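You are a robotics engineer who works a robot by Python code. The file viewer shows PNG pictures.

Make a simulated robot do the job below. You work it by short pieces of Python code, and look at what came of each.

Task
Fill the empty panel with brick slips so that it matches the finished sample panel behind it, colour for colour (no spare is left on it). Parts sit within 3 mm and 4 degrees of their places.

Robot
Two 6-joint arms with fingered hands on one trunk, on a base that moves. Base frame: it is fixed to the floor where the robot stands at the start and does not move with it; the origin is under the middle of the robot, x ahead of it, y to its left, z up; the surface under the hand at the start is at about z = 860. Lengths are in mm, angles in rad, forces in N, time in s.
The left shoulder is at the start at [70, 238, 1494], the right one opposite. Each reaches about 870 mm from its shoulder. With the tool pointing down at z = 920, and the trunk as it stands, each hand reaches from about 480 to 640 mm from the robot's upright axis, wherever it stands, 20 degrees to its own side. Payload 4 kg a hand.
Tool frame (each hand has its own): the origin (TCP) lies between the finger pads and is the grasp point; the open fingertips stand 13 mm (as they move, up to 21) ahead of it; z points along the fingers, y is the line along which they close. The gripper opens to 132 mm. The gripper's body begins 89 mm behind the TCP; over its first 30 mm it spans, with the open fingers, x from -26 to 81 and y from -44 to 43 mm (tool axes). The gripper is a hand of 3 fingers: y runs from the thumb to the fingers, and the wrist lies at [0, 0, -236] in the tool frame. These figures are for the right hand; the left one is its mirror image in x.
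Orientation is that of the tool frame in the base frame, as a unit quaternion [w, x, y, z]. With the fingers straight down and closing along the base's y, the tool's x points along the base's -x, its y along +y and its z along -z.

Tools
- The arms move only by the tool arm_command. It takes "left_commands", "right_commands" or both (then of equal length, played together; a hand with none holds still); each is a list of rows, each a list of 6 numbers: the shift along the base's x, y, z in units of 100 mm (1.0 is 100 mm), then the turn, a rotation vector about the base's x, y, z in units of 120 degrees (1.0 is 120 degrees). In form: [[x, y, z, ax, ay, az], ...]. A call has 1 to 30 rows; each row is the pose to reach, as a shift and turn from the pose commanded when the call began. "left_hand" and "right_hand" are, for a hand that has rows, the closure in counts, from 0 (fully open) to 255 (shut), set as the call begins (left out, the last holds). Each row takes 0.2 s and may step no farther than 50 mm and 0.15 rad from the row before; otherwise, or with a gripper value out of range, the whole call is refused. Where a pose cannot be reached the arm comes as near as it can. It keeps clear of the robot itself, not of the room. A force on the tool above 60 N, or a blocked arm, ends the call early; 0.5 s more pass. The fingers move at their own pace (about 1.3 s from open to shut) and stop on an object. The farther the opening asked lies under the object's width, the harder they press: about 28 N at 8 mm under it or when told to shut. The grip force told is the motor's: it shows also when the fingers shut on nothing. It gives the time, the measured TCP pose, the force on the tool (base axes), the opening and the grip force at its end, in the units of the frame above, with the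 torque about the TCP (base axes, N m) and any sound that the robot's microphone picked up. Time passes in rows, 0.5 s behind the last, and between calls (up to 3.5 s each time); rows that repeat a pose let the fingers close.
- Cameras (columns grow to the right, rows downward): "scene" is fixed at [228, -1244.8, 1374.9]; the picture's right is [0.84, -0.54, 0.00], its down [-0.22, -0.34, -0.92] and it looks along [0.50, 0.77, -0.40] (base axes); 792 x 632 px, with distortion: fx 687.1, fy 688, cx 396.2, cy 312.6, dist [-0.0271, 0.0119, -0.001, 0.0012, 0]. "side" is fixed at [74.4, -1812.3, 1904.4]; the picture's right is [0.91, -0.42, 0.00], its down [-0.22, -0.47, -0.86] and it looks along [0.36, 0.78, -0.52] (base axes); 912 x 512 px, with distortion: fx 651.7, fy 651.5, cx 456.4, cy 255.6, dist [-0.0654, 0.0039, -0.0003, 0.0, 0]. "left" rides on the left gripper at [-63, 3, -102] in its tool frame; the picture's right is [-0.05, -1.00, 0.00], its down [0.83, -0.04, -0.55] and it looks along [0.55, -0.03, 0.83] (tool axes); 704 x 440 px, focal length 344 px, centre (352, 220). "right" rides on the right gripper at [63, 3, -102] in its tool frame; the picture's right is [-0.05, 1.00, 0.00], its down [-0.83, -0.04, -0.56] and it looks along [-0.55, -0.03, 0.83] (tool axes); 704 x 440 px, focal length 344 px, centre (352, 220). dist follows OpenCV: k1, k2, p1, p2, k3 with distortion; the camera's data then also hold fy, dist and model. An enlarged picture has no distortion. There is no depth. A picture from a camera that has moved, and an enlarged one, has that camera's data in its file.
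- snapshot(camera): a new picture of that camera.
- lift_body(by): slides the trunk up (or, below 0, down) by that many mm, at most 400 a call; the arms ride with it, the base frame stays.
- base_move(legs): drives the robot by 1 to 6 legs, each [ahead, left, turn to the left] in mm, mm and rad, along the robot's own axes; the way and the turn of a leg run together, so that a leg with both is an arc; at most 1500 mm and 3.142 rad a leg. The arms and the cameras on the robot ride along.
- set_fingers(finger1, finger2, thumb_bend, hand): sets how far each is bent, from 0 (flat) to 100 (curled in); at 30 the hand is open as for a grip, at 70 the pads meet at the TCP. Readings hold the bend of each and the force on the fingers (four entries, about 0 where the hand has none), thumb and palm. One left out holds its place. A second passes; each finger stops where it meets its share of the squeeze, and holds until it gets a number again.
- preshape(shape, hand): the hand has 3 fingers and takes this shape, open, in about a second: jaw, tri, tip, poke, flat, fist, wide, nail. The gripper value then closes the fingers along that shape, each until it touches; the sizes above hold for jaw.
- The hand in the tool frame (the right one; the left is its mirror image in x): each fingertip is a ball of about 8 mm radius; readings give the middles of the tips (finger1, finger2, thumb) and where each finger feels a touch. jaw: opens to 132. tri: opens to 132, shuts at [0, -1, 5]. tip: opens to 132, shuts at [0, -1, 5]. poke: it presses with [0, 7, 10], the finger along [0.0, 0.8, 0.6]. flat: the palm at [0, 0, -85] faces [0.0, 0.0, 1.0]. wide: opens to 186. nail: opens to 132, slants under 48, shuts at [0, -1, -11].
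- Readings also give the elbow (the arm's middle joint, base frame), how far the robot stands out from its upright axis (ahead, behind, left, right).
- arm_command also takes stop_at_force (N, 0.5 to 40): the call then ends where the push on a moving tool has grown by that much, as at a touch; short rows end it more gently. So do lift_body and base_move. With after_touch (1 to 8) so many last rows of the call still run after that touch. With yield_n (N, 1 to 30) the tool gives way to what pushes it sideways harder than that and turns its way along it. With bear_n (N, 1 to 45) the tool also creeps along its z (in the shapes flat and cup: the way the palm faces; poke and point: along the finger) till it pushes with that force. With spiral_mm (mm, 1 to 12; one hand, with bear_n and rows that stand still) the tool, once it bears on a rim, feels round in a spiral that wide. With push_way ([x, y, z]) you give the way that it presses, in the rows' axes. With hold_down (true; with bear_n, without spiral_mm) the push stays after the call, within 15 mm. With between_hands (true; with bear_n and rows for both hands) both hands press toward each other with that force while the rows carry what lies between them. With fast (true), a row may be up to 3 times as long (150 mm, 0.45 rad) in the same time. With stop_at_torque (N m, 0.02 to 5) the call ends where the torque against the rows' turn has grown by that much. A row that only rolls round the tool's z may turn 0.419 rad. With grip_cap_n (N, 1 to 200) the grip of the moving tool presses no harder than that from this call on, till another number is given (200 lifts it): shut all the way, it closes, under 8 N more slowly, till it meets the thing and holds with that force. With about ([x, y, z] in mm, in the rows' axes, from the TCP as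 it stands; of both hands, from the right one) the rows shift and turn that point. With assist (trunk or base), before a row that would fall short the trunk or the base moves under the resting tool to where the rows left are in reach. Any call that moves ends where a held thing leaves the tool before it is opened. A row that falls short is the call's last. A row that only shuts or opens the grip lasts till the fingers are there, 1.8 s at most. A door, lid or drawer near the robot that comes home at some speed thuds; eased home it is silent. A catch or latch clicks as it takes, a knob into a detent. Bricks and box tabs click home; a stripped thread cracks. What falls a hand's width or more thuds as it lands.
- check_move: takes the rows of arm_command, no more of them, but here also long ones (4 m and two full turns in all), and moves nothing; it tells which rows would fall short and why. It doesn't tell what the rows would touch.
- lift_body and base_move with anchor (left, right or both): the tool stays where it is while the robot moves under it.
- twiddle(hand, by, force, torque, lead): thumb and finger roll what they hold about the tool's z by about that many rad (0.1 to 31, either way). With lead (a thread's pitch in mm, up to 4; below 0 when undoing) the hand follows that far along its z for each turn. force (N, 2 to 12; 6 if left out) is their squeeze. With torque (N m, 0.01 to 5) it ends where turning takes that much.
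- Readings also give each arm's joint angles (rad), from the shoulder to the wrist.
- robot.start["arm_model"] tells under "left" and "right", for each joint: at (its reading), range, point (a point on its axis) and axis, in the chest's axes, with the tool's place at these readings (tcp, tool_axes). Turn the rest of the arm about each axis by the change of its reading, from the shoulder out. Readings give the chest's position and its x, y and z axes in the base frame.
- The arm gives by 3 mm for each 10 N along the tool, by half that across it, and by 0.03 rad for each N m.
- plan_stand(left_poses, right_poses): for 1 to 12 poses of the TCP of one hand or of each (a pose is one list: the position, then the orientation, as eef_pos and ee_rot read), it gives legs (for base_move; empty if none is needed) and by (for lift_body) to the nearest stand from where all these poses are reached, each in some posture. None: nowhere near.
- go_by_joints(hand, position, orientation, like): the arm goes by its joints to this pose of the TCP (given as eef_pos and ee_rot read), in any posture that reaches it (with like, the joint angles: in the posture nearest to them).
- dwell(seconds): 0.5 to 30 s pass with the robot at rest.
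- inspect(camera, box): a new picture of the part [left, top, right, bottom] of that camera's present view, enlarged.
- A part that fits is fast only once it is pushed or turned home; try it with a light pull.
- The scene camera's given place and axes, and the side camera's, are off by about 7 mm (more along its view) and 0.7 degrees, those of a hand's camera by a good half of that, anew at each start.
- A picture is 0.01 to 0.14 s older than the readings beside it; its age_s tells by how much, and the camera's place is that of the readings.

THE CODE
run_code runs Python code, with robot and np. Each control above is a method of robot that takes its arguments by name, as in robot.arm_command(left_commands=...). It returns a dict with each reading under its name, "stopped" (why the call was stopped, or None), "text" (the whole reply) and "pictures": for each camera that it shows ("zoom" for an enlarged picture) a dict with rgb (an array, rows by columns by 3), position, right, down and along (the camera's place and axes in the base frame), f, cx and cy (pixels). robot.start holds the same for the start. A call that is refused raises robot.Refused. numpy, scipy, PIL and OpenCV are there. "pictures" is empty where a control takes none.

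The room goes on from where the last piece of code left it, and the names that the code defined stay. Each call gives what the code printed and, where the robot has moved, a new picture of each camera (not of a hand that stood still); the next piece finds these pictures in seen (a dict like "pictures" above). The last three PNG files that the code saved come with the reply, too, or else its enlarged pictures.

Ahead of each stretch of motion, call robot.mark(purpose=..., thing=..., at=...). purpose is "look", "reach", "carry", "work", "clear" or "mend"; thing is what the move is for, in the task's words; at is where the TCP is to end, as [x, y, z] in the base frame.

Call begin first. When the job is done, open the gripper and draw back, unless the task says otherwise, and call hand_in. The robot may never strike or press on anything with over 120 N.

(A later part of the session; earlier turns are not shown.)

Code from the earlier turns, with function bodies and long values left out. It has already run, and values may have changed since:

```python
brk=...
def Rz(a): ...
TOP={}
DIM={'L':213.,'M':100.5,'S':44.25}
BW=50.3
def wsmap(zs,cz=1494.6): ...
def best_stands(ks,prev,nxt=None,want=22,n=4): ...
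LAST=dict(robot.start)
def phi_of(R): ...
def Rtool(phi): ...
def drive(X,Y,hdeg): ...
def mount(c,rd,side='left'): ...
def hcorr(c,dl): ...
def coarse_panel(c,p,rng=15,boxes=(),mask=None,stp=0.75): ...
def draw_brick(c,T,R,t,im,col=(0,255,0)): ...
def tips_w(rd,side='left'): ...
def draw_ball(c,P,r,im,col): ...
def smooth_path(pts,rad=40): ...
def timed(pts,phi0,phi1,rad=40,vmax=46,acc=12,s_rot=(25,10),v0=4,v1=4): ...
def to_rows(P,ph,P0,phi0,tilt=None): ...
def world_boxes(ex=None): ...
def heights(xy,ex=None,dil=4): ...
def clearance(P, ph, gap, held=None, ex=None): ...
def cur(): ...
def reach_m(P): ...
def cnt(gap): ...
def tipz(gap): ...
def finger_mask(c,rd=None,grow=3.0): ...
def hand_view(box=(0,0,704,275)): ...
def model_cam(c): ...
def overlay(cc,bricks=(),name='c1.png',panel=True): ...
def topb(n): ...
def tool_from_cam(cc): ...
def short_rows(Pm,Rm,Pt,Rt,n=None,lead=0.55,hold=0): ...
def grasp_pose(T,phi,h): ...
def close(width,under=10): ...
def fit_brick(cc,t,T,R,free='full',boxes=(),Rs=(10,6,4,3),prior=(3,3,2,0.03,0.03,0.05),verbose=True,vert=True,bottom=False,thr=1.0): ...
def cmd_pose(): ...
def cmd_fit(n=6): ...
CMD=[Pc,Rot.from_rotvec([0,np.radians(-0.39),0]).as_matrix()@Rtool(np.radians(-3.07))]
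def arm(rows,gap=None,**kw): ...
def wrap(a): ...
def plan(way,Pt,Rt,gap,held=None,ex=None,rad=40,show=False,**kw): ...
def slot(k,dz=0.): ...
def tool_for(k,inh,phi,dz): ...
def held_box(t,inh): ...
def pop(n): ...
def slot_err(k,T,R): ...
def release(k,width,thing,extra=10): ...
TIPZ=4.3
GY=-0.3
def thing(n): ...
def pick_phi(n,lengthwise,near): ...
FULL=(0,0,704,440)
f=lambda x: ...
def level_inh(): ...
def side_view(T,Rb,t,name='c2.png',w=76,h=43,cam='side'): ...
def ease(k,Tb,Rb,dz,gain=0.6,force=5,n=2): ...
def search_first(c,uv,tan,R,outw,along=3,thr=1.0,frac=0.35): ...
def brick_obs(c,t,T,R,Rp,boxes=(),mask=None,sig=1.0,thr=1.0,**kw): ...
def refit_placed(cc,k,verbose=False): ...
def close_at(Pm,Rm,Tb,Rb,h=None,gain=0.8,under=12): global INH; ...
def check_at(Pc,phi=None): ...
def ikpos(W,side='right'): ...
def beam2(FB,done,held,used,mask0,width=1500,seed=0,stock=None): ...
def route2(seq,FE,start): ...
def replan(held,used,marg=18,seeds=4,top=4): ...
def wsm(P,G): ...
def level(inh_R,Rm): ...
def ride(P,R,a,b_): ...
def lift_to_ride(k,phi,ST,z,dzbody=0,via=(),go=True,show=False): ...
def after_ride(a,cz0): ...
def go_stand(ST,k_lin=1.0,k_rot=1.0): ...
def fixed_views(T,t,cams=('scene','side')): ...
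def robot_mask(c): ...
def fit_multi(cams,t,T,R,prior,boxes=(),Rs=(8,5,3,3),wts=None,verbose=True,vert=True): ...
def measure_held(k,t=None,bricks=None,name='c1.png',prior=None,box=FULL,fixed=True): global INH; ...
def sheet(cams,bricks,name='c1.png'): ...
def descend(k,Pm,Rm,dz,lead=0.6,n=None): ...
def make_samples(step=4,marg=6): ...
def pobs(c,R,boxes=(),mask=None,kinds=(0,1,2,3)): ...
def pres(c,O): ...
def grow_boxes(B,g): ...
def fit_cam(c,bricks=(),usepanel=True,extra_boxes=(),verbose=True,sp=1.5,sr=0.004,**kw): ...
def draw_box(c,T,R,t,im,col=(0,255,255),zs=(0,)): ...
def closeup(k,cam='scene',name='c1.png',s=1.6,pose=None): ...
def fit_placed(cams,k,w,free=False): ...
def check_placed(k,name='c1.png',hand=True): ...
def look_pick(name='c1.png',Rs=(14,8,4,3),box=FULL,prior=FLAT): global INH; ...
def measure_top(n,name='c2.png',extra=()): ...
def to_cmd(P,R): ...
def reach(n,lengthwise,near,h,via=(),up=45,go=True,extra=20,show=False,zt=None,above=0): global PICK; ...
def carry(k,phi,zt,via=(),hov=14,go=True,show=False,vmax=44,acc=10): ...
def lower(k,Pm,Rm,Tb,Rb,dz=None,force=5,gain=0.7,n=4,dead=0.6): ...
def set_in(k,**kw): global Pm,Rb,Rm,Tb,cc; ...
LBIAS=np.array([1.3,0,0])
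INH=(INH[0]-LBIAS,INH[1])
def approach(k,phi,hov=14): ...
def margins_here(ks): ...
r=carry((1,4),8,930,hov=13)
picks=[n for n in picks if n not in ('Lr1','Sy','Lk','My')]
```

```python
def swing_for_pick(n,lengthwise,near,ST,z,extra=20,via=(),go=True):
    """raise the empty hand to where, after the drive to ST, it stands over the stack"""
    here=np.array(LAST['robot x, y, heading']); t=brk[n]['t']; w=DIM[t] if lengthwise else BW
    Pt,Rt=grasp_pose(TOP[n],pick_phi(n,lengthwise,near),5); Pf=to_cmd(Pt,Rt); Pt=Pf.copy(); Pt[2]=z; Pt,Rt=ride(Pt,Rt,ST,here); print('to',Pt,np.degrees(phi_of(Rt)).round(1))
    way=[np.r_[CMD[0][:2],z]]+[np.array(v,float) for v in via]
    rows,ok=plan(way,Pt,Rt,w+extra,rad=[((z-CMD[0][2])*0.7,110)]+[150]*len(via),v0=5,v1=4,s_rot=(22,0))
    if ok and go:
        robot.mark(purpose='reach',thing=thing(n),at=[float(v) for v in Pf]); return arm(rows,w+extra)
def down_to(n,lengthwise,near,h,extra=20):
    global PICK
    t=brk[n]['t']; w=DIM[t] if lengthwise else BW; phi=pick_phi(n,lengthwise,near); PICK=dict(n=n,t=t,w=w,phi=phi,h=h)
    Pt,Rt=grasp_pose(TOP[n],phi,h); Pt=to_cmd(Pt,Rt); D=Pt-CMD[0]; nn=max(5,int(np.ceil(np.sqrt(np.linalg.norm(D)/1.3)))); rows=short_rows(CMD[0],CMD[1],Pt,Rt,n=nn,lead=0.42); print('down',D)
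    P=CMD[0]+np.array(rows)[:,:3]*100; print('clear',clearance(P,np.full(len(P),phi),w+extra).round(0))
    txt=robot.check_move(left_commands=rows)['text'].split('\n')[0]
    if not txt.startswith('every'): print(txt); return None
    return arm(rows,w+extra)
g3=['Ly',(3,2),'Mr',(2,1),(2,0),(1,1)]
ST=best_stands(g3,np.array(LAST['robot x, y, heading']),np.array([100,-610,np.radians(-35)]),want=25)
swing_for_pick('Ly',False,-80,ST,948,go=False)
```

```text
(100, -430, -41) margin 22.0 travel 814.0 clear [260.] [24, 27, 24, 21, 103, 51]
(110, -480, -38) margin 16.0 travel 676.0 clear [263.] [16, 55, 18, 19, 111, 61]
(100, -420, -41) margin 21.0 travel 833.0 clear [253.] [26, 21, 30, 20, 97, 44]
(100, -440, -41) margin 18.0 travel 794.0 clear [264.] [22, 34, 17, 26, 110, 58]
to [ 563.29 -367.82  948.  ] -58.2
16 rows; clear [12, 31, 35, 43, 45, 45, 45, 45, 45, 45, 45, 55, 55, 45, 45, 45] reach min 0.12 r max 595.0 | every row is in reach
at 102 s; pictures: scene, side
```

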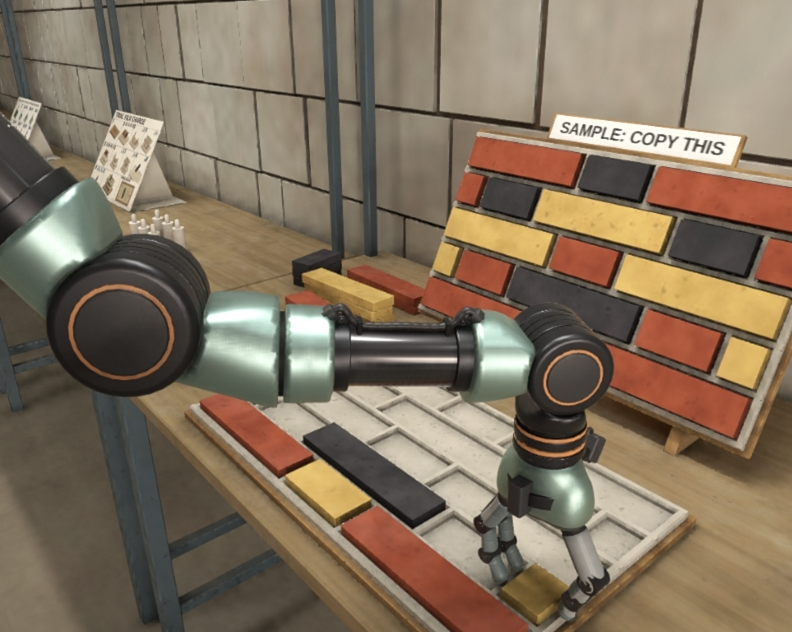

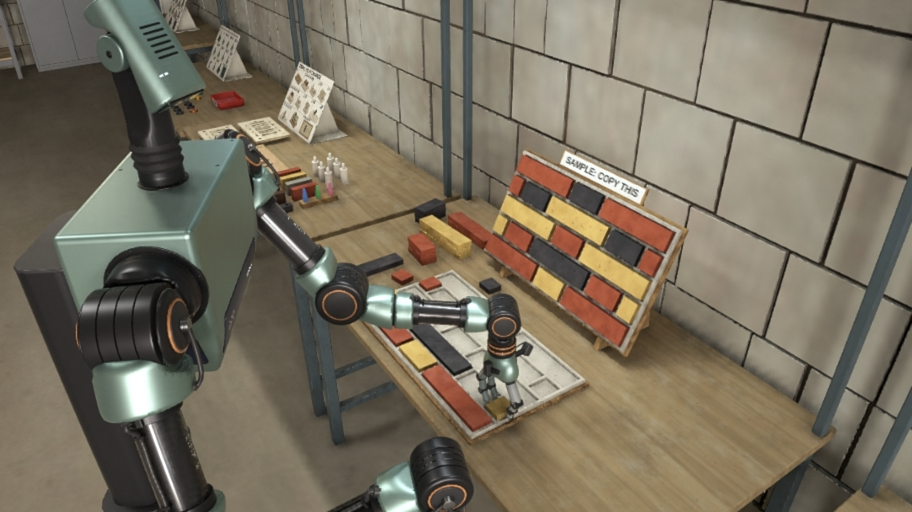

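```python
ST=np.array([101,-430,np.radians(-41)])
r=swing_for_pick('Ly',False,-80,ST,950)
if r and r['stopped'] is None:
    r=go_stand(ST); margins_here(g3)
    r=down_to('Ly',False,-80,5.3)
    if r: cc,Pm,Rm,Tb,Rb=look_pick()
```

```text
to [ 562.35 -368.17  950.  ] -58.2
16 rows; clear [12, 31, 36, 44, 47, 47, 47, 47, 47, 47, 47, 57, 57, 47, 47, 47] reach min 0.11 r max 595.0 | every row is in reach
t 105.7 stop None pos [562.6, -369.7, 950.3] phi -57.64 tilt [ 0.05 -0.16] F [-0.8, -0.2, -0.6] T [0.0, 0.01, 0.0] gap 69.4 grip 0.1
   reading-cmd [ 0.25 -1.53  0.3 ] [-0.16 -0.04  0.55]
stand 107.0 -433.4 -41.31 stop None
asked [ 99.5  438.2  -20.43] got [105.5  434.8  -20.74]
t 108.3 stop None pos [807.8, -160.2, 949.1] phi -78.39 tilt [-0.13 -0.34] F [-0.5, 0.2, -0.6] T [-0.04, -0.01, -0.01] gap 69.4 grip 0.0
cmd [ 807.53 -161.23  949.61] (rode) [ 808.59 -164.4   950.  ] reading-cmd [ 0.27  1.03 -0.51] [-0.34  0.13  0.54]
{'Ly': 30, '(3, 2)': 39, 'Mr': 11, '(2, 1)': 21, '(2, 0)': 104, '(1, 1)': 53}
down [ -6.41   4.02 -35.52]
clear [75. 68. 59. 50. 44. 41.]
t 109.9 stop None pos [799.9, -156.8, 912.5] phi -78.39 tilt [-0.23 -0.11] F [0.1, 0.6, 0.0] T [-0.01, -0.02, 0.0] gap 69.4 grip 0.0
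   reading-cmd [-1.22  0.41 -1.59] [-0.1   0.23  0.23]
slip vs model [-2.65  0.41  1.05] n 128 | in tool [ 0.69 -0.12 -2.7 ] yaw 0.22 depth of the pinch 7.0
at 110 s; pictures: scene, right, left, side, c1.png
```

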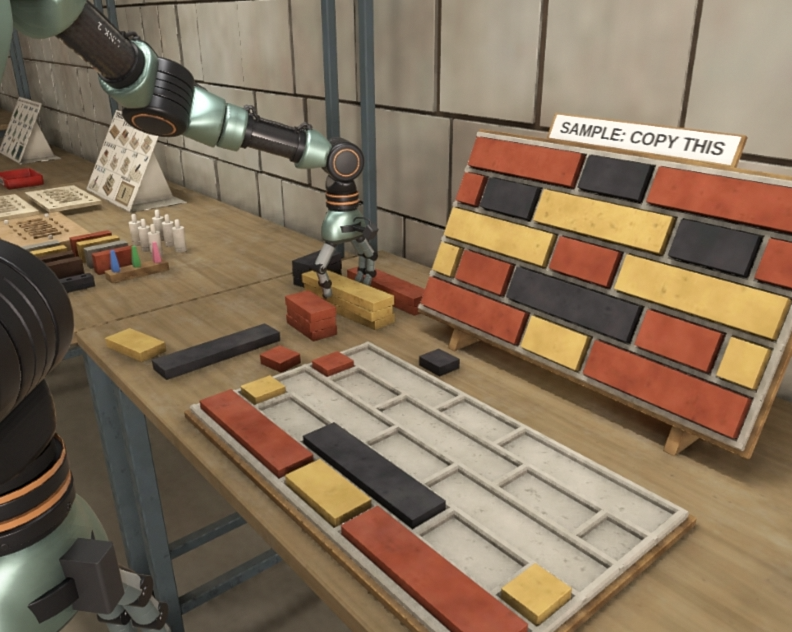

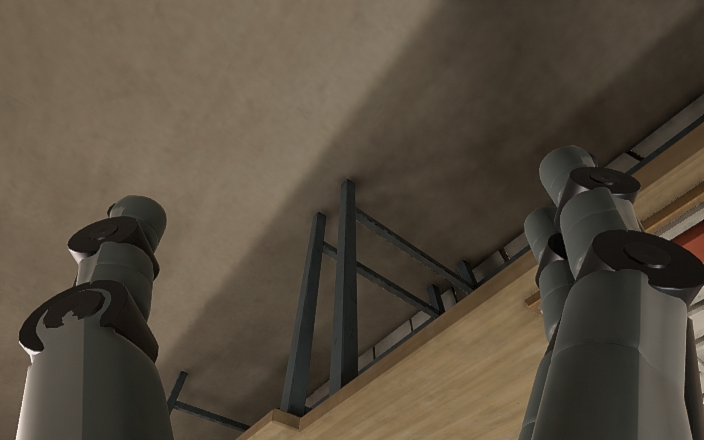

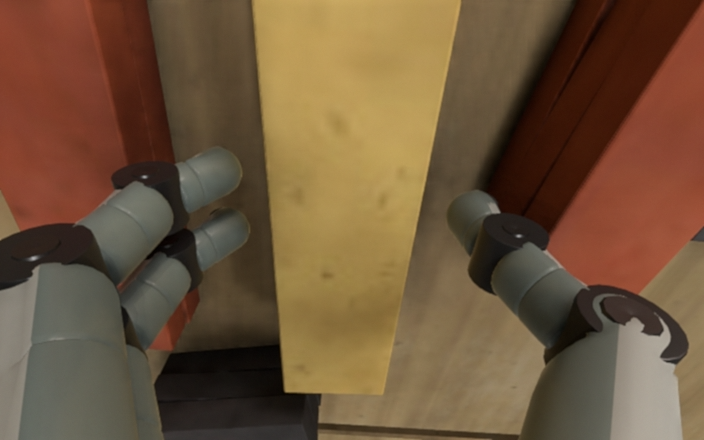

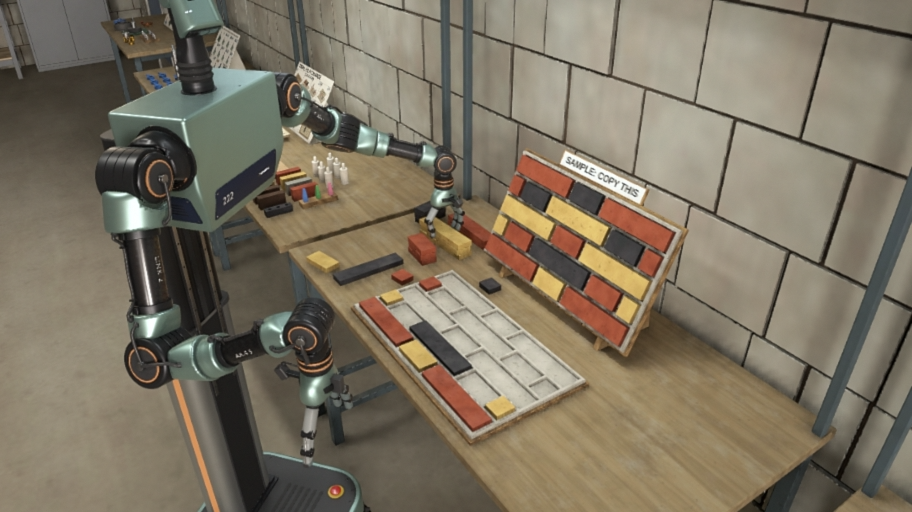

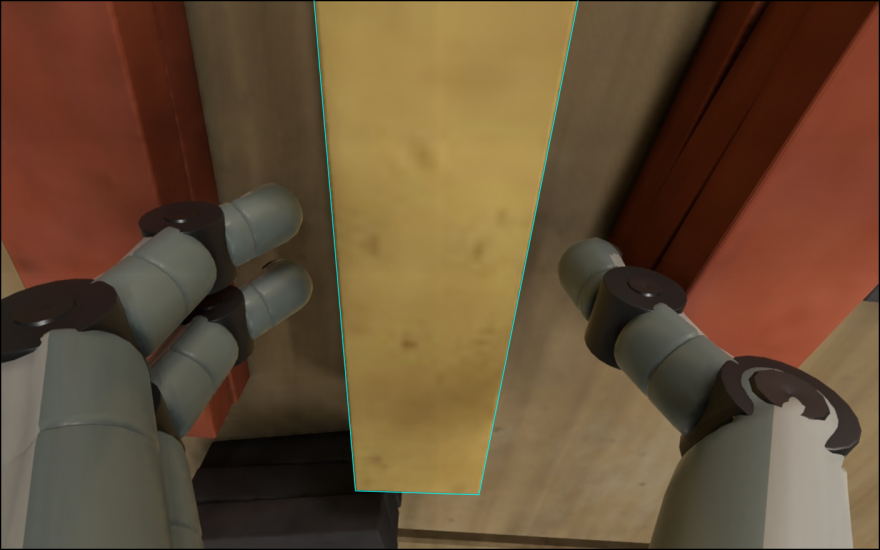

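```python
def grip(h,lo=3.5,hi=7.8,box=FULL,gain=0.9,under=12):
    global INH,cc,Pm,Rm,Tb,Rb
    L=PICK['t']=='L'
    if L: INH=(INH[0]-LBIAS,INH[1])
    e=INH[0]-[0,GY,TIPZ-h]
    if e[2]>1.2:   # too shallow: go down first
        D=Rm@e; arm([[float(v) for v in np.r_[D/100,0,0,0]]]); close(PICK['w'],under)
    else: close_at(Pm,Rm,Tb,Rb,h=h if e[2]<0 else TIPZ-INH[0][2],gain=gain,under=under)
    cc,Pm,Rm,Tb,Rb=look_pick(name='c2.png',box=box)
    if L: INH=(INH[0]-LBIAS,INH[1])
    assert lo<TIPZ-INH[0][2]<hi and LAST['left_grasp_force']>9
grip(5.5)
r=carry((3,2),-82,947,hov=15)
if r: cc,Pm,Rm,Tb,Rb=measure_held((3,2))
```

```text
close, shift [ 0.28 -0.51  1.35] 0.0
t 111.4 stop None pos [801.1, -158.1, 914.9] phi -77.98 tilt [-0.23 -0.11] F [0.3, 0.1, -1.3] T [0.0, -0.02, -0.01] gap 46.1 grip 27.5
   reading-cmd [-0.3  -0.39 -0.54] [-0.1   0.23  0.65]
[[-13.0, 31.8, 5.2], [12.3, 31.7, 4.4], [0.9, -30.4, 2.5]] [12.4, 12.6, 0.1, 0.0, 25.0, 0.1]
slip vs model [-2.19  0.68  0.67] n 105 | in tool [ 2.31 -0.08 -1.18] yaw 0.58 depth of the pinch 5.5
to [ 688.25 -632.26  904.82] phi -81.7 tilt [-0.08 -0.03]
18 rows; clear [8, 20, 28, 31, 33, 15, 15, 15, 50, 50, 40, 50, 50, 47, 40, 29, 14, 8] reach min 0.2 r max 590.0 | every row is in reach
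t 116.1 stop None pos [689.1, -634.5, 904.3] phi -81.08 tilt [ 0.03 -0.32] F [-0.3, -0.1, -3.1] T [0.0, 0.04, -0.02] gap 45.3 grip 25.1
   reading-cmd [ 0.85 -2.24 -0.52] [-0.3 -0.1  0.6]
[11.2, 11.8, 0.0, 0.1, 23.0, 0.0]
cam [ 0.91 -1.42 -1.1 ] [ 0.08  0.01 -0.  ] n [82, 97, 87, 52] [21, 8, 4] med [0.0, 0.1, 0.22360679774997896, 0.6244997998398398] sd [0.18 0.05 0.04]
hand cam only [ 2.23 -0.85 13.28] [-0.21 -0.3   0.68]
fixed only    [ 2.13 -0.58 13.24] [ 0.17 -0.31  0.7 ]
multi [ 0.01 -0.17  0.21] [ 0.01 -0.37  0.02] n [105, 137, 129] med [0.18, 0.3, 0.29] sd [0.03 0.09 0.05] [0.03 0.11 0.03]
in hand [ 1.53 -0.09 -0.74] | OFF THE POCKET (u,v,z) [ 2.41 -0.86 13.49] deg [ 0.16 -0.34  0.7 ]
   camera-cmd [ 2.01 -2.61 -1.77] [-0.12 -0.04  0.62]
at 116 s; pictures: scene, left, side, c2.png, c1.png
```

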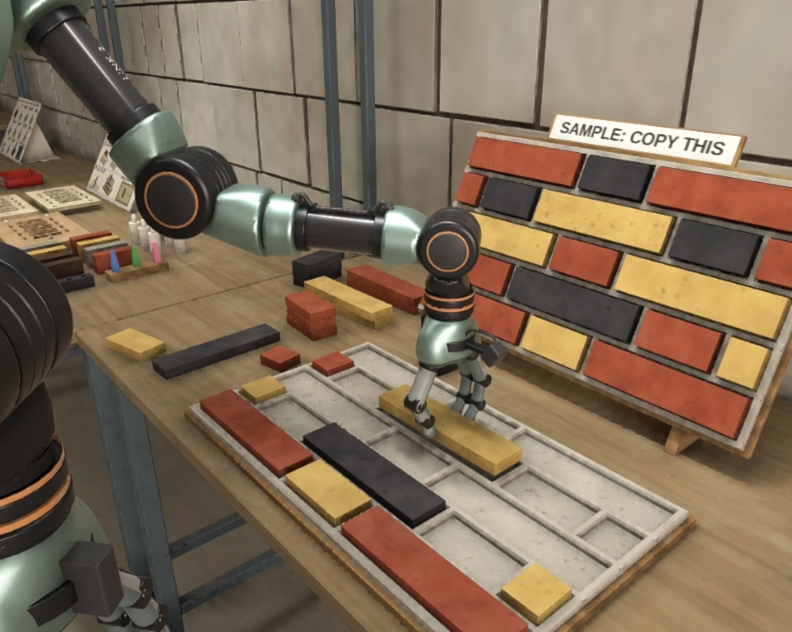

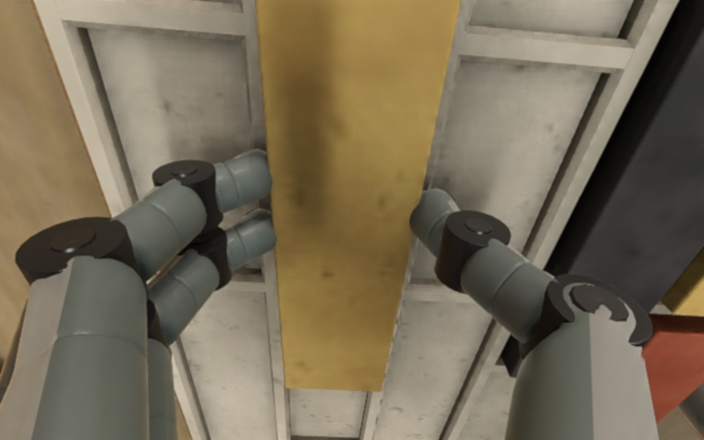

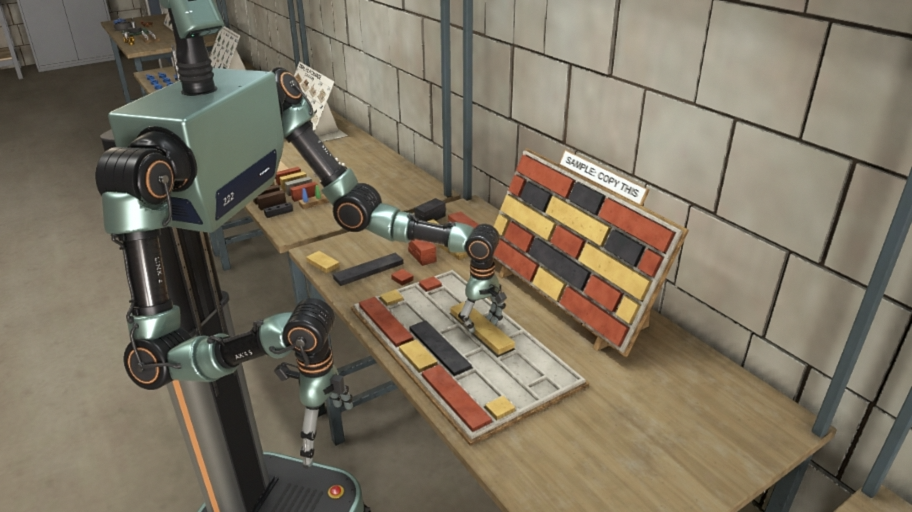

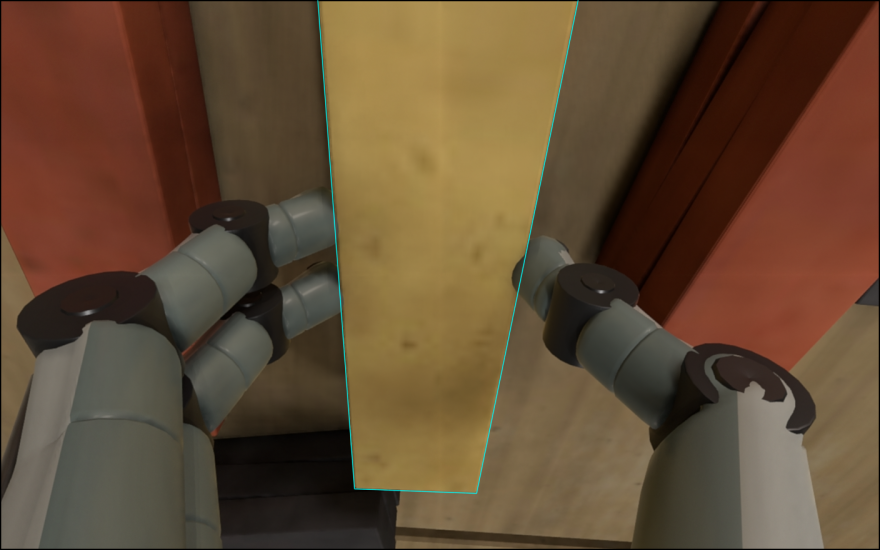

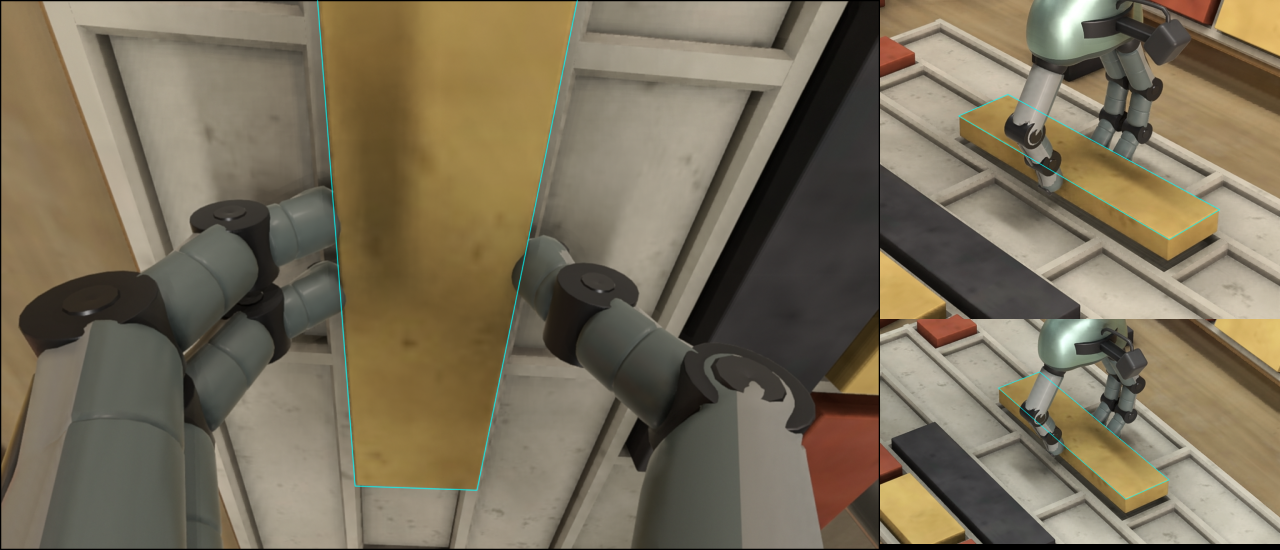

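```python
CMD[1]=Rz(np.radians(0.5))@CMD[1]
set_in((3,2),n=5,gain=0.8)
measure_top('Ly','c2.png'); measure_top('Sr','c3.png')
```

```text
lower [  0.42   2.   -10.45] [ 0.    0.   -0.49] to dz 3.0
t 117.3 stop None pos [688.1, -629.3, 893.3] phi -81.4 tilt [ 0.09 -0.07] F [0.0, 0.7, -0.7] T [0.0, -0.08, 0.03] gap 45.3 grip 25.0
   reading-cmd [-0.57  0.96 -1.07] [-0.05 -0.16  0.27]
[11.7, 14.5, 0.0, 0.0, 23.3, 0.1]
cam [ 0.38  0.7  -1.31] [-0.    0.08  0.01] n [82, 87, 67, 47] [15, 2] med [0.1, 0.1, 0.2, 0.31622776601683794] sd [0.17 0.05 0.03]
hand cam only [-0.39  0.01  3.6 ] [-0.17  0.42  0.06]
fixed only    [-1.05 -0.02  3.42] [ 0.11 -0.18  0.23]
multi [-0.14  0.58 -0.13] [-0.56 -0.33  0.14] n [69, 140, 132] med [0.2, 0.26, 0.21] sd [0.03 0.08 0.05] [0.03 0.11 0.03]
in hand [ 0.01 -0.12 -0.73] | OFF THE POCKET (u,v,z) [-0.98 -0.05  3.47] deg [ 0.09 -0.18  0.2 ]
   camera-cmd [ 1.72  0.36 -1.33] [-0.05  0.06  0.11]
t 118.8 stop None pos [688.1, -629.6, 892.9] phi -81.4 tilt [ 0.1  -0.24] F [0.8, -0.2, 1.1] T [-0.01, -0.02, 0.01] gap 59.9 grip 0.0
   reading-cmd [-0.57  0.66 -1.47] [-0.21 -0.18  0.27]
[[-12.1, 37.7, 4.6], [11.9, 37.6, 5.0], [0.4, -39.8, 4.2]] [0.0, 0.1, 0.0, 0.1, 0.0, 0.0]
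cam [ 0.76 -1.06 -1.46] [0.02 0.01 0.04] n [102, 103, 81, 53] [13, 1] med [0.22360679774997896, 0.2449489742783178, 0.2, 0.7483314773547883] sd [0.13 0.05 0.03]
PLACED (3, 2) flat fit [-0.68 -0.97] 0.04 [(137, 0.82), (108, 0.22), (115, 0.34)] | free fit [-0.78 -1.01 -0.16] [0.43 0.06 0.07]
multi [0.01 0.09 0.  ] [-0.   -0.   -0.02] n [183, 0] med [0.51, None] sd [0.07 0.12 0.02] [0.01 0.01 0.06]
Ly moved by [ 0.01 -0.18  0.  ] -2.6
multi [-0.02 -0.09 -0.01] [-0.   -0.    0.74] n [55, 97] med [0.38, 0.35] sd [0.07 0.11 0.02] [0.01 0.01 0.22]
Sr moved by [ 0.22 -0.44 -0.01] 3.15
at 119 s; pictures: scene, left, side, c1.png, c2.png, c3.png
```

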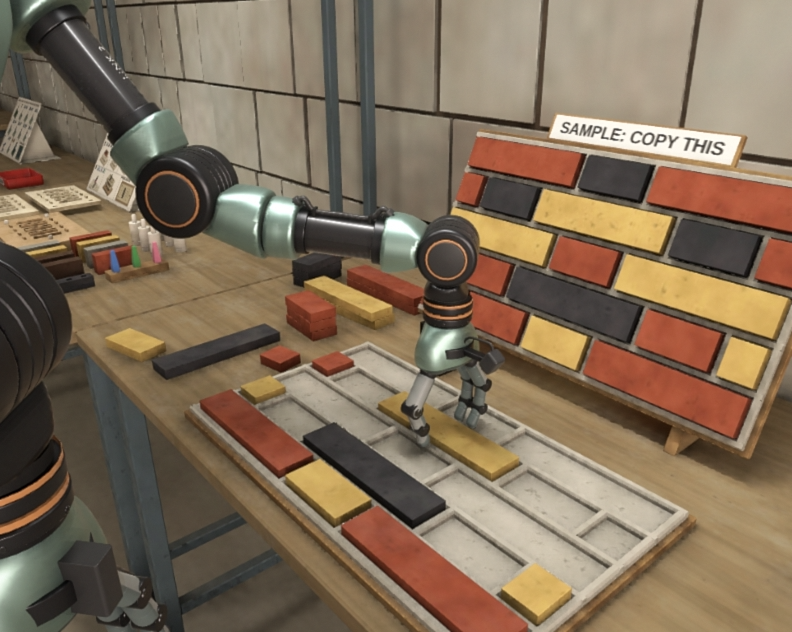

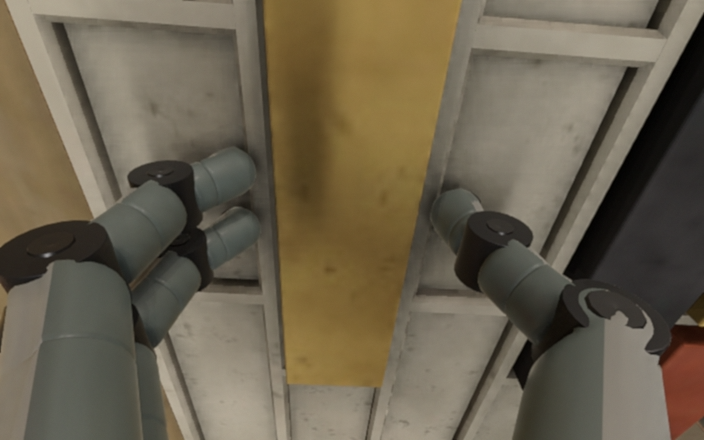

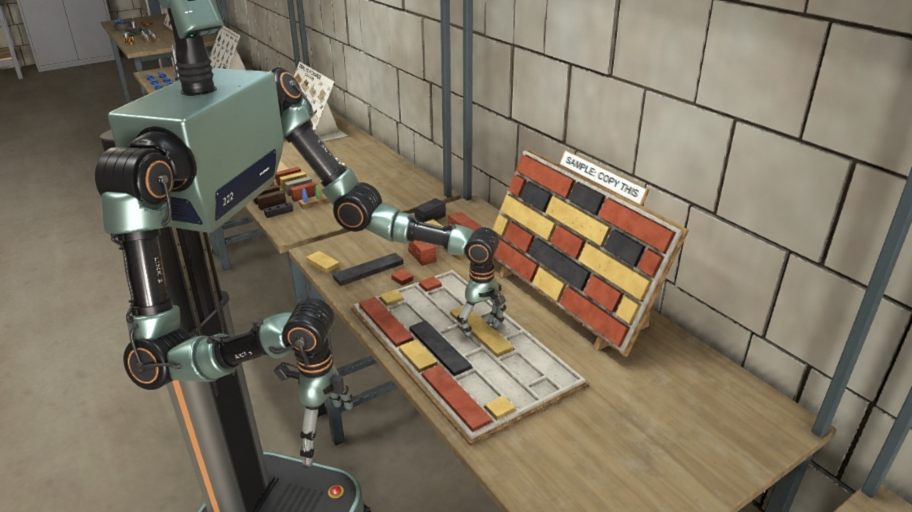

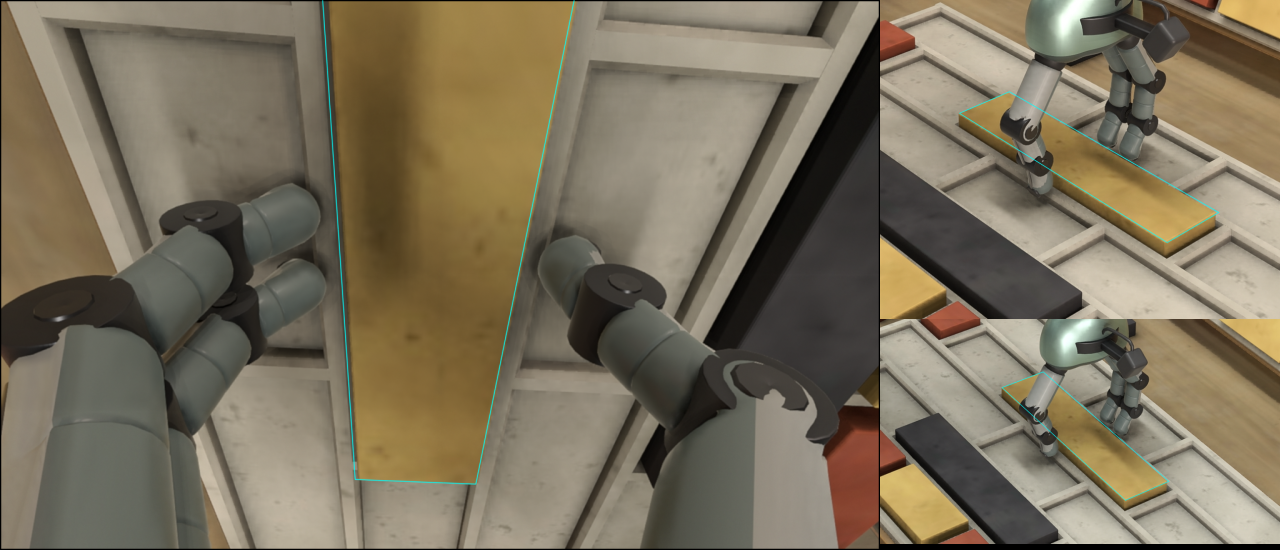

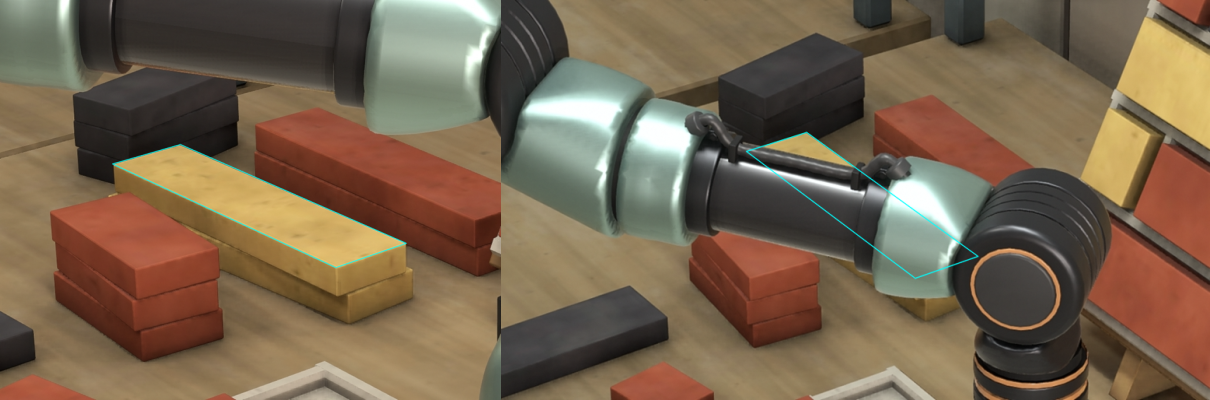

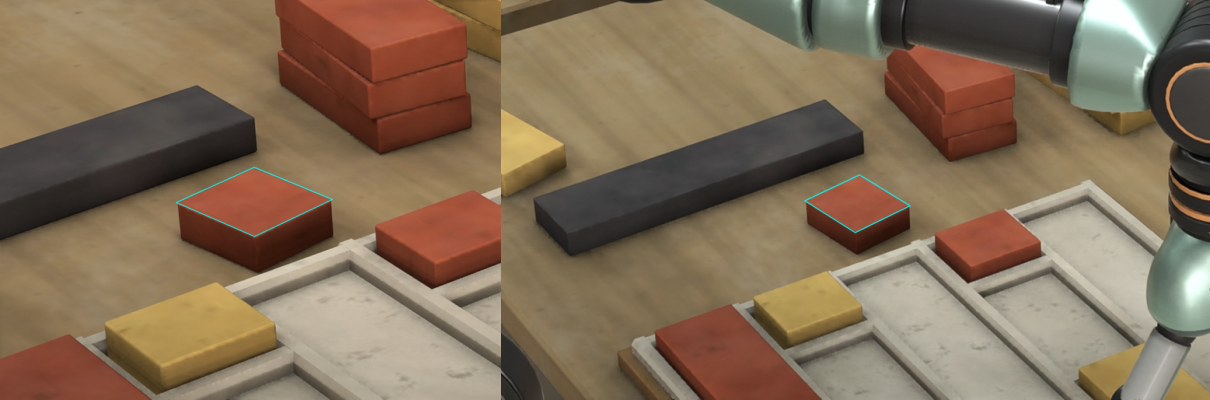

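```python
r=reach('Mr',True,0,5.3,zt=950,extra=19)
if r: cc,Pm,Rm,Tb,Rb=look_pick(box=(0,0,704,330))
```

```text
to [ 707.67 -197.11  914.08] phi 2.4
17 rows; clear [12, 32, 47, 55, 57, 57, 57, 57, 57, 57, 47, 22, 21, 17, 63, 49, 41] reach min 0.11 r max 589.0 | every row is in reach
t 122.7 stop None pos [706.8, -196.6, 913.8] phi 2.29 tilt [0. 0.] F [-0.1, 0.2, -0.4] T [-0.03, 0.04, 0.01] gap 119.2 grip 0.0
   reading-cmd [-0.87  0.51 -0.28] [-0.    0.   -0.07]
slip vs model [-1.63 -1.63  0.49] n 116 | in tool [-0.03 -0.34 -1.81] yaw -0.04 depth of the pinch 6.1
at 123 s; pictures: scene, left, side, c1.png
```

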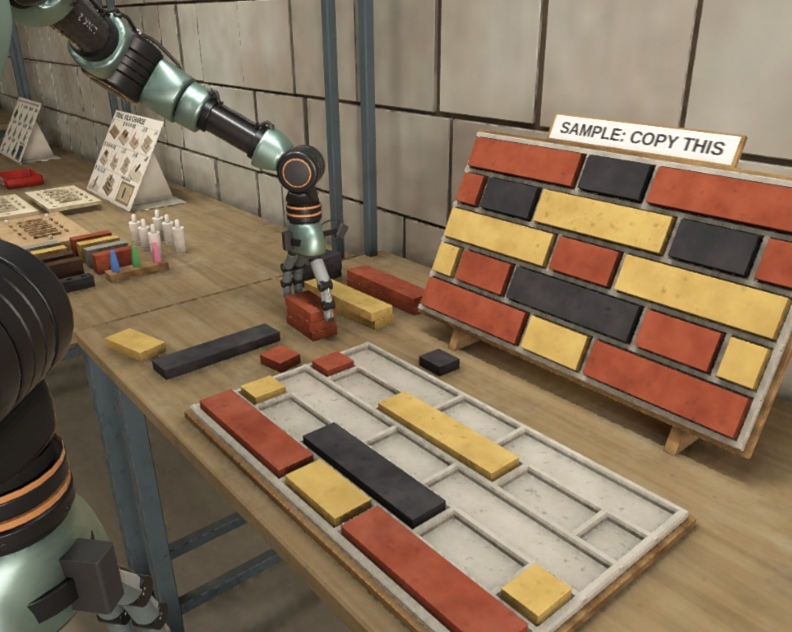

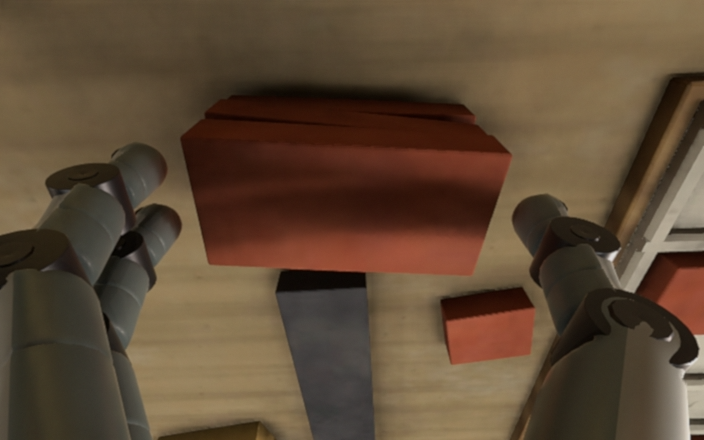

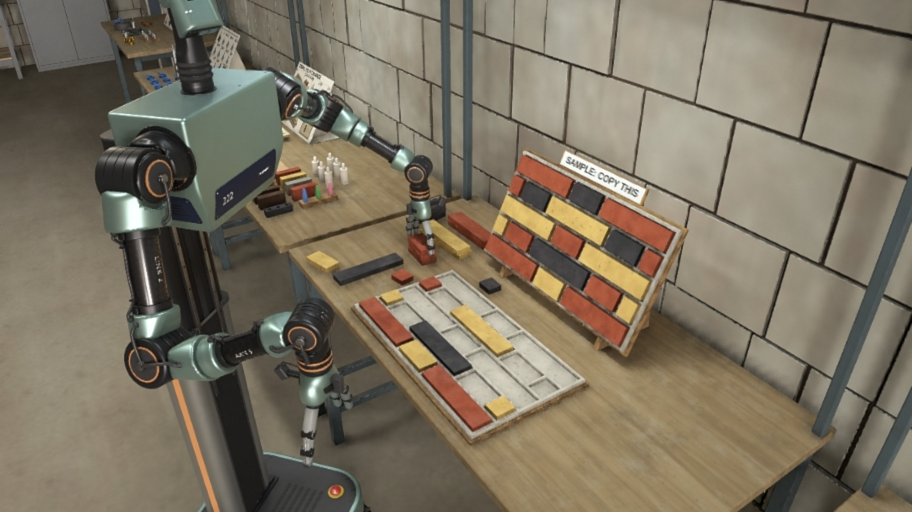

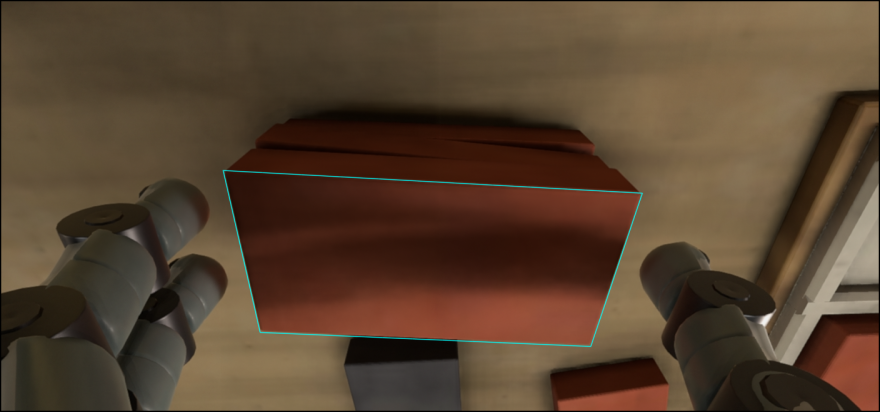

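```python
grip(5.8,box=(0,0,704,330))
r=carry((2,1),8,940,hov=15)
if r: cc,Pm,Rm,Tb,Rb=measure_held((2,1))
```

```text
close, shift [0 0 0] 0.0
t 124.0 stop None pos [706.2, -196.5, 914.5] phi 2.29 tilt [ 0.   -0.11] F [1.1, 0.7, 1.0] T [-0.07, -0.05, -0.03] gap 93.5 grip 24.7
   reading-cmd [-1.47  0.61  0.42] [-0.11 -0.   -0.07]
[[-11.8, 54.5, 6.0], [11.9, 53.9, 6.1], [0.0, -57.4, 5.4]] [14.0, 13.6, 0.1, 0.0, 26.9, 0.0]
slip vs model [-2.95 -2.03  0.62] n 77 | in tool [-0.97 -2.19 -1.25] yaw -0.14 depth of the pinch 5.6
to [ 626.98 -638.45  904.73] phi 7.6 tilt [ 0.11 -0.24]
17 rows; clear [6, 17, 22, 25, 26, 33, 33, 33, 33, 33, 33, 33, 31, 36, 27, 14, 8] reach min 0.05 r max 557.0 | every row is in reach
t 127.9 stop None pos [627.1, -638.4, 905.8] phi 7.45 tilt [ 0.36 -0.21] F [0.1, 0.0, -0.9] T [0.0, 0.0, -0.02] gap 92.0 grip 11.3
   reading-cmd [0.12 0.05 1.07] [ 0.03 -0.25 -0.14]
[5.6, 5.5, 0.1, 0.1, 11.4, 0.1]
cam [-0.61 -0.48 -1.3 ] [0.25 0.12 0.02] n [11, 11, 12, 41] [31, 62, 23, 25, 20] med [0.17320508075688773, 0.5099019513592785, 0.17320508075688773, 0.5291502622129182] sd [0.16 0.36 0.39]
hand cam only [ 2.99 -1.51 13.49] [-0.23  0.24 -0.21]
fixed only    [ 0.71  1.31 12.36] [ 0.38 -0.08 -0.54]
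multi [0.74 0.3  0.96] [ 0.1  -0.27  0.09] n [63, 47, 43] med [0.37, 0.1, 0.8] sd [0.05 0.12 0.05] [0.09 0.14 0.09]
in hand [-1.87 -2.8  -2.26] | OFF THE POCKET (u,v,z) [ 2.8  -0.74 14.45] deg [ 0.05  0.3  -0.12]
   camera-cmd [-0.8  -1.13 -2.26] [ 0.25 -0.02 -0.2 ]
at 128 s; pictures: scene, left, side, c2.png, c1.png
```

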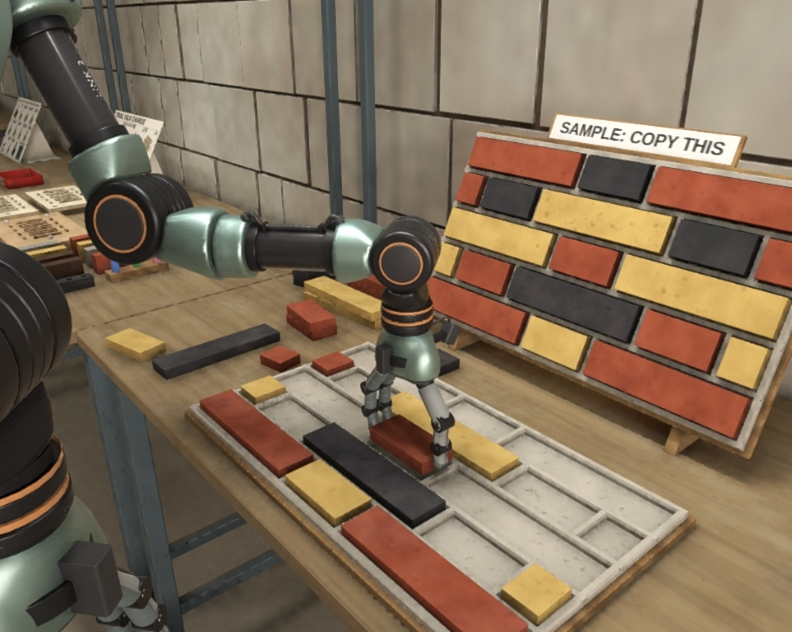

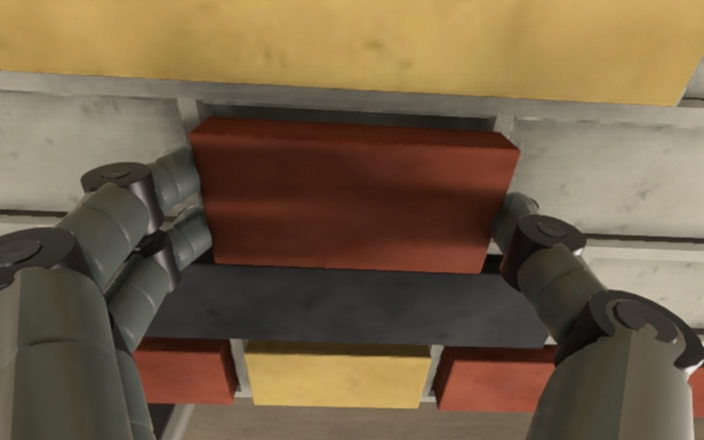

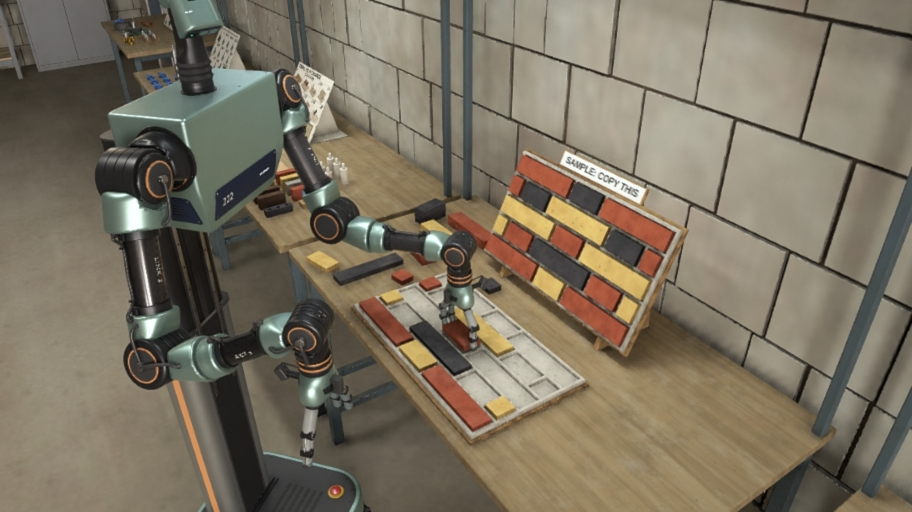

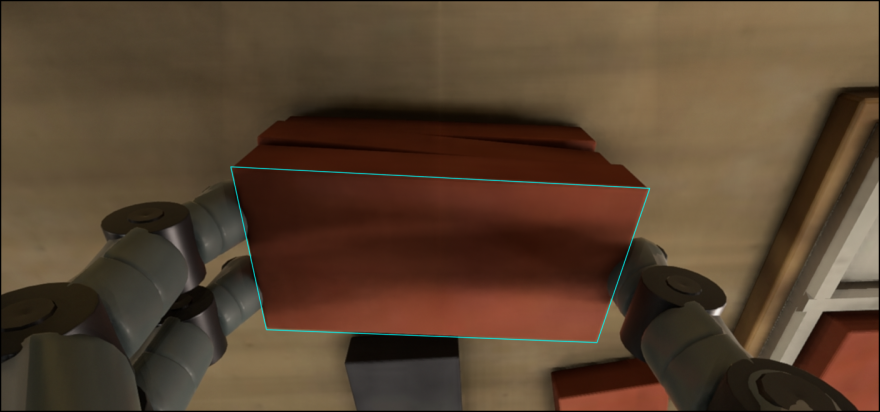

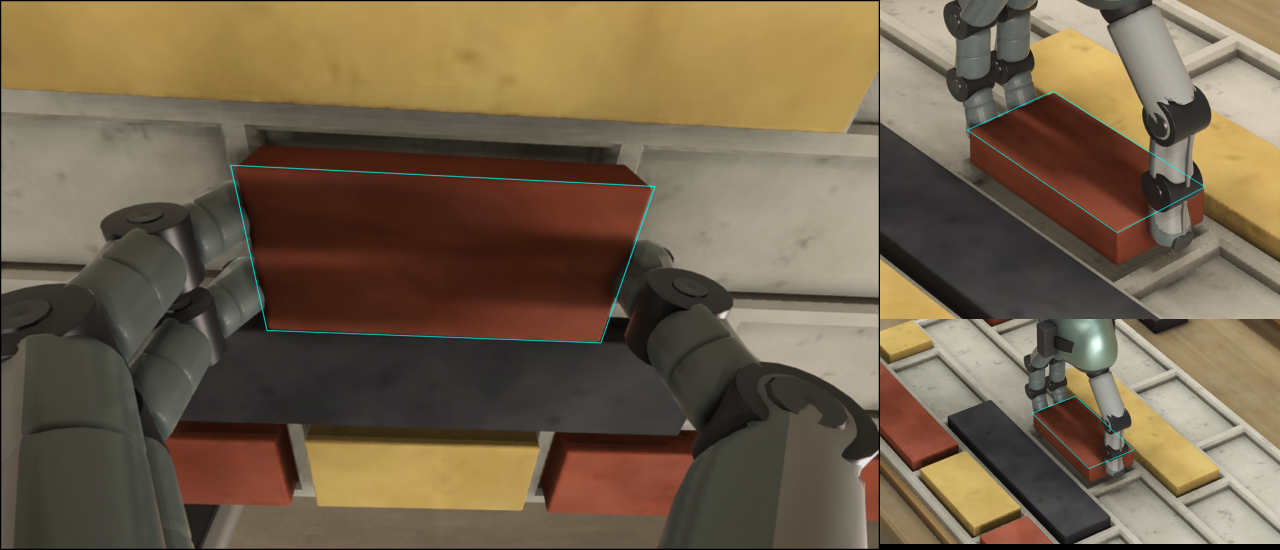

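```python
set_in((2,1),n=5,gain=0.75,dz=3.6)
measure_top('Mr','c2.png')
```

```text
lower [  0.27   2.15 -10.85] [0. 0. 0.] to dz 3.6
t 129.1 stop None pos [627.9, -635.7, 894.2] phi 7.45 tilt [ 0.36 -0.21] F [0.9, -0.2, 0.0] T [0.15, 0.04, 0.0] gap 92.0 grip 11.5
   reading-cmd [0.66 0.6  0.32] [ 0.03 -0.25 -0.14]
[6.0, 7.1, 0.0, 0.1, 11.5, 0.0]
cam [-0.09  1.12 -1.14] [-0.1  -0.26  0.25] n [9, 9, 7, 19] [52, 63, 23, 13, 37] med [0.2449489742783178, 0.1414213562373095, 0.2, 1.1135528725660044] sd [0.16 0.4  0.51]
hand cam only [-0.81  0.23  4.44] [ 0.02 -0.15  0.01]
fixed only    [-0.99  1.54  3.32] [ 0.28  0.04 -0.26]
multi [ 0.13 -0.16  0.14] [ 0.33 -0.03 -0.14] n [78, 44, 45] med [0.35, 0.15, 1.02] sd [0.04 0.09 0.05] [0.1  0.12 0.08]
in hand [-1.2  -3.17 -1.5 ] | OFF THE POCKET (u,v,z) [-0.64  0.34  4.58] deg [ 0.09  0.17 -0.13]
   camera-cmd [ 0.15  0.71 -0.54] [-0.11 -0.34  0.07]
t 130.4 stop None pos [626.8, -636.8, 892.7] phi 7.45 tilt [ 0.36 -0.21] F [0.1, 0.2, -0.1] T [0.01, 0.0, -0.02] gap 110.6 grip 0.1
   reading-cmd [-0.44 -0.5  -1.18] [ 0.03 -0.25 -0.14]
[[-11.6, 62.6, 5.3], [11.6, 63.4, 5.1], [-0.4, -65.6, 3.9]] [0.0, 0.0, 0.0, 0.0, 0.0, 0.0]
cam [-0.2   0.93  0.48] [-0.03 -0.04  0.2 ] n [9, 10, 9, 30] [55, 66, 24, 16, 21] med [0.37416573867739417, 0.1, 0.33166247903553997, 0.7416198487095663] sd [0.12 0.34 0.33]
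PLACED (2, 1) flat fit [ 0.33 -0.22] -0.66 [(93, 1.03), (45, 0.6), (47, 0.32)] | free fit [ 0.31 -0.05 -0.22] [ 0.2   0.07 -0.38]
multi [0.05 0.07 0.  ] [ 0.   -0.    0.11] n [115, 0] med [0.37, None] sd [0.06 0.12 0.02] [0.01 0.01 0.1 ]
Mr moved by [ 0.03 -0.41  0.  ] -2.6
at 130 s; pictures: scene, left, side, c1.png, c2.png
```

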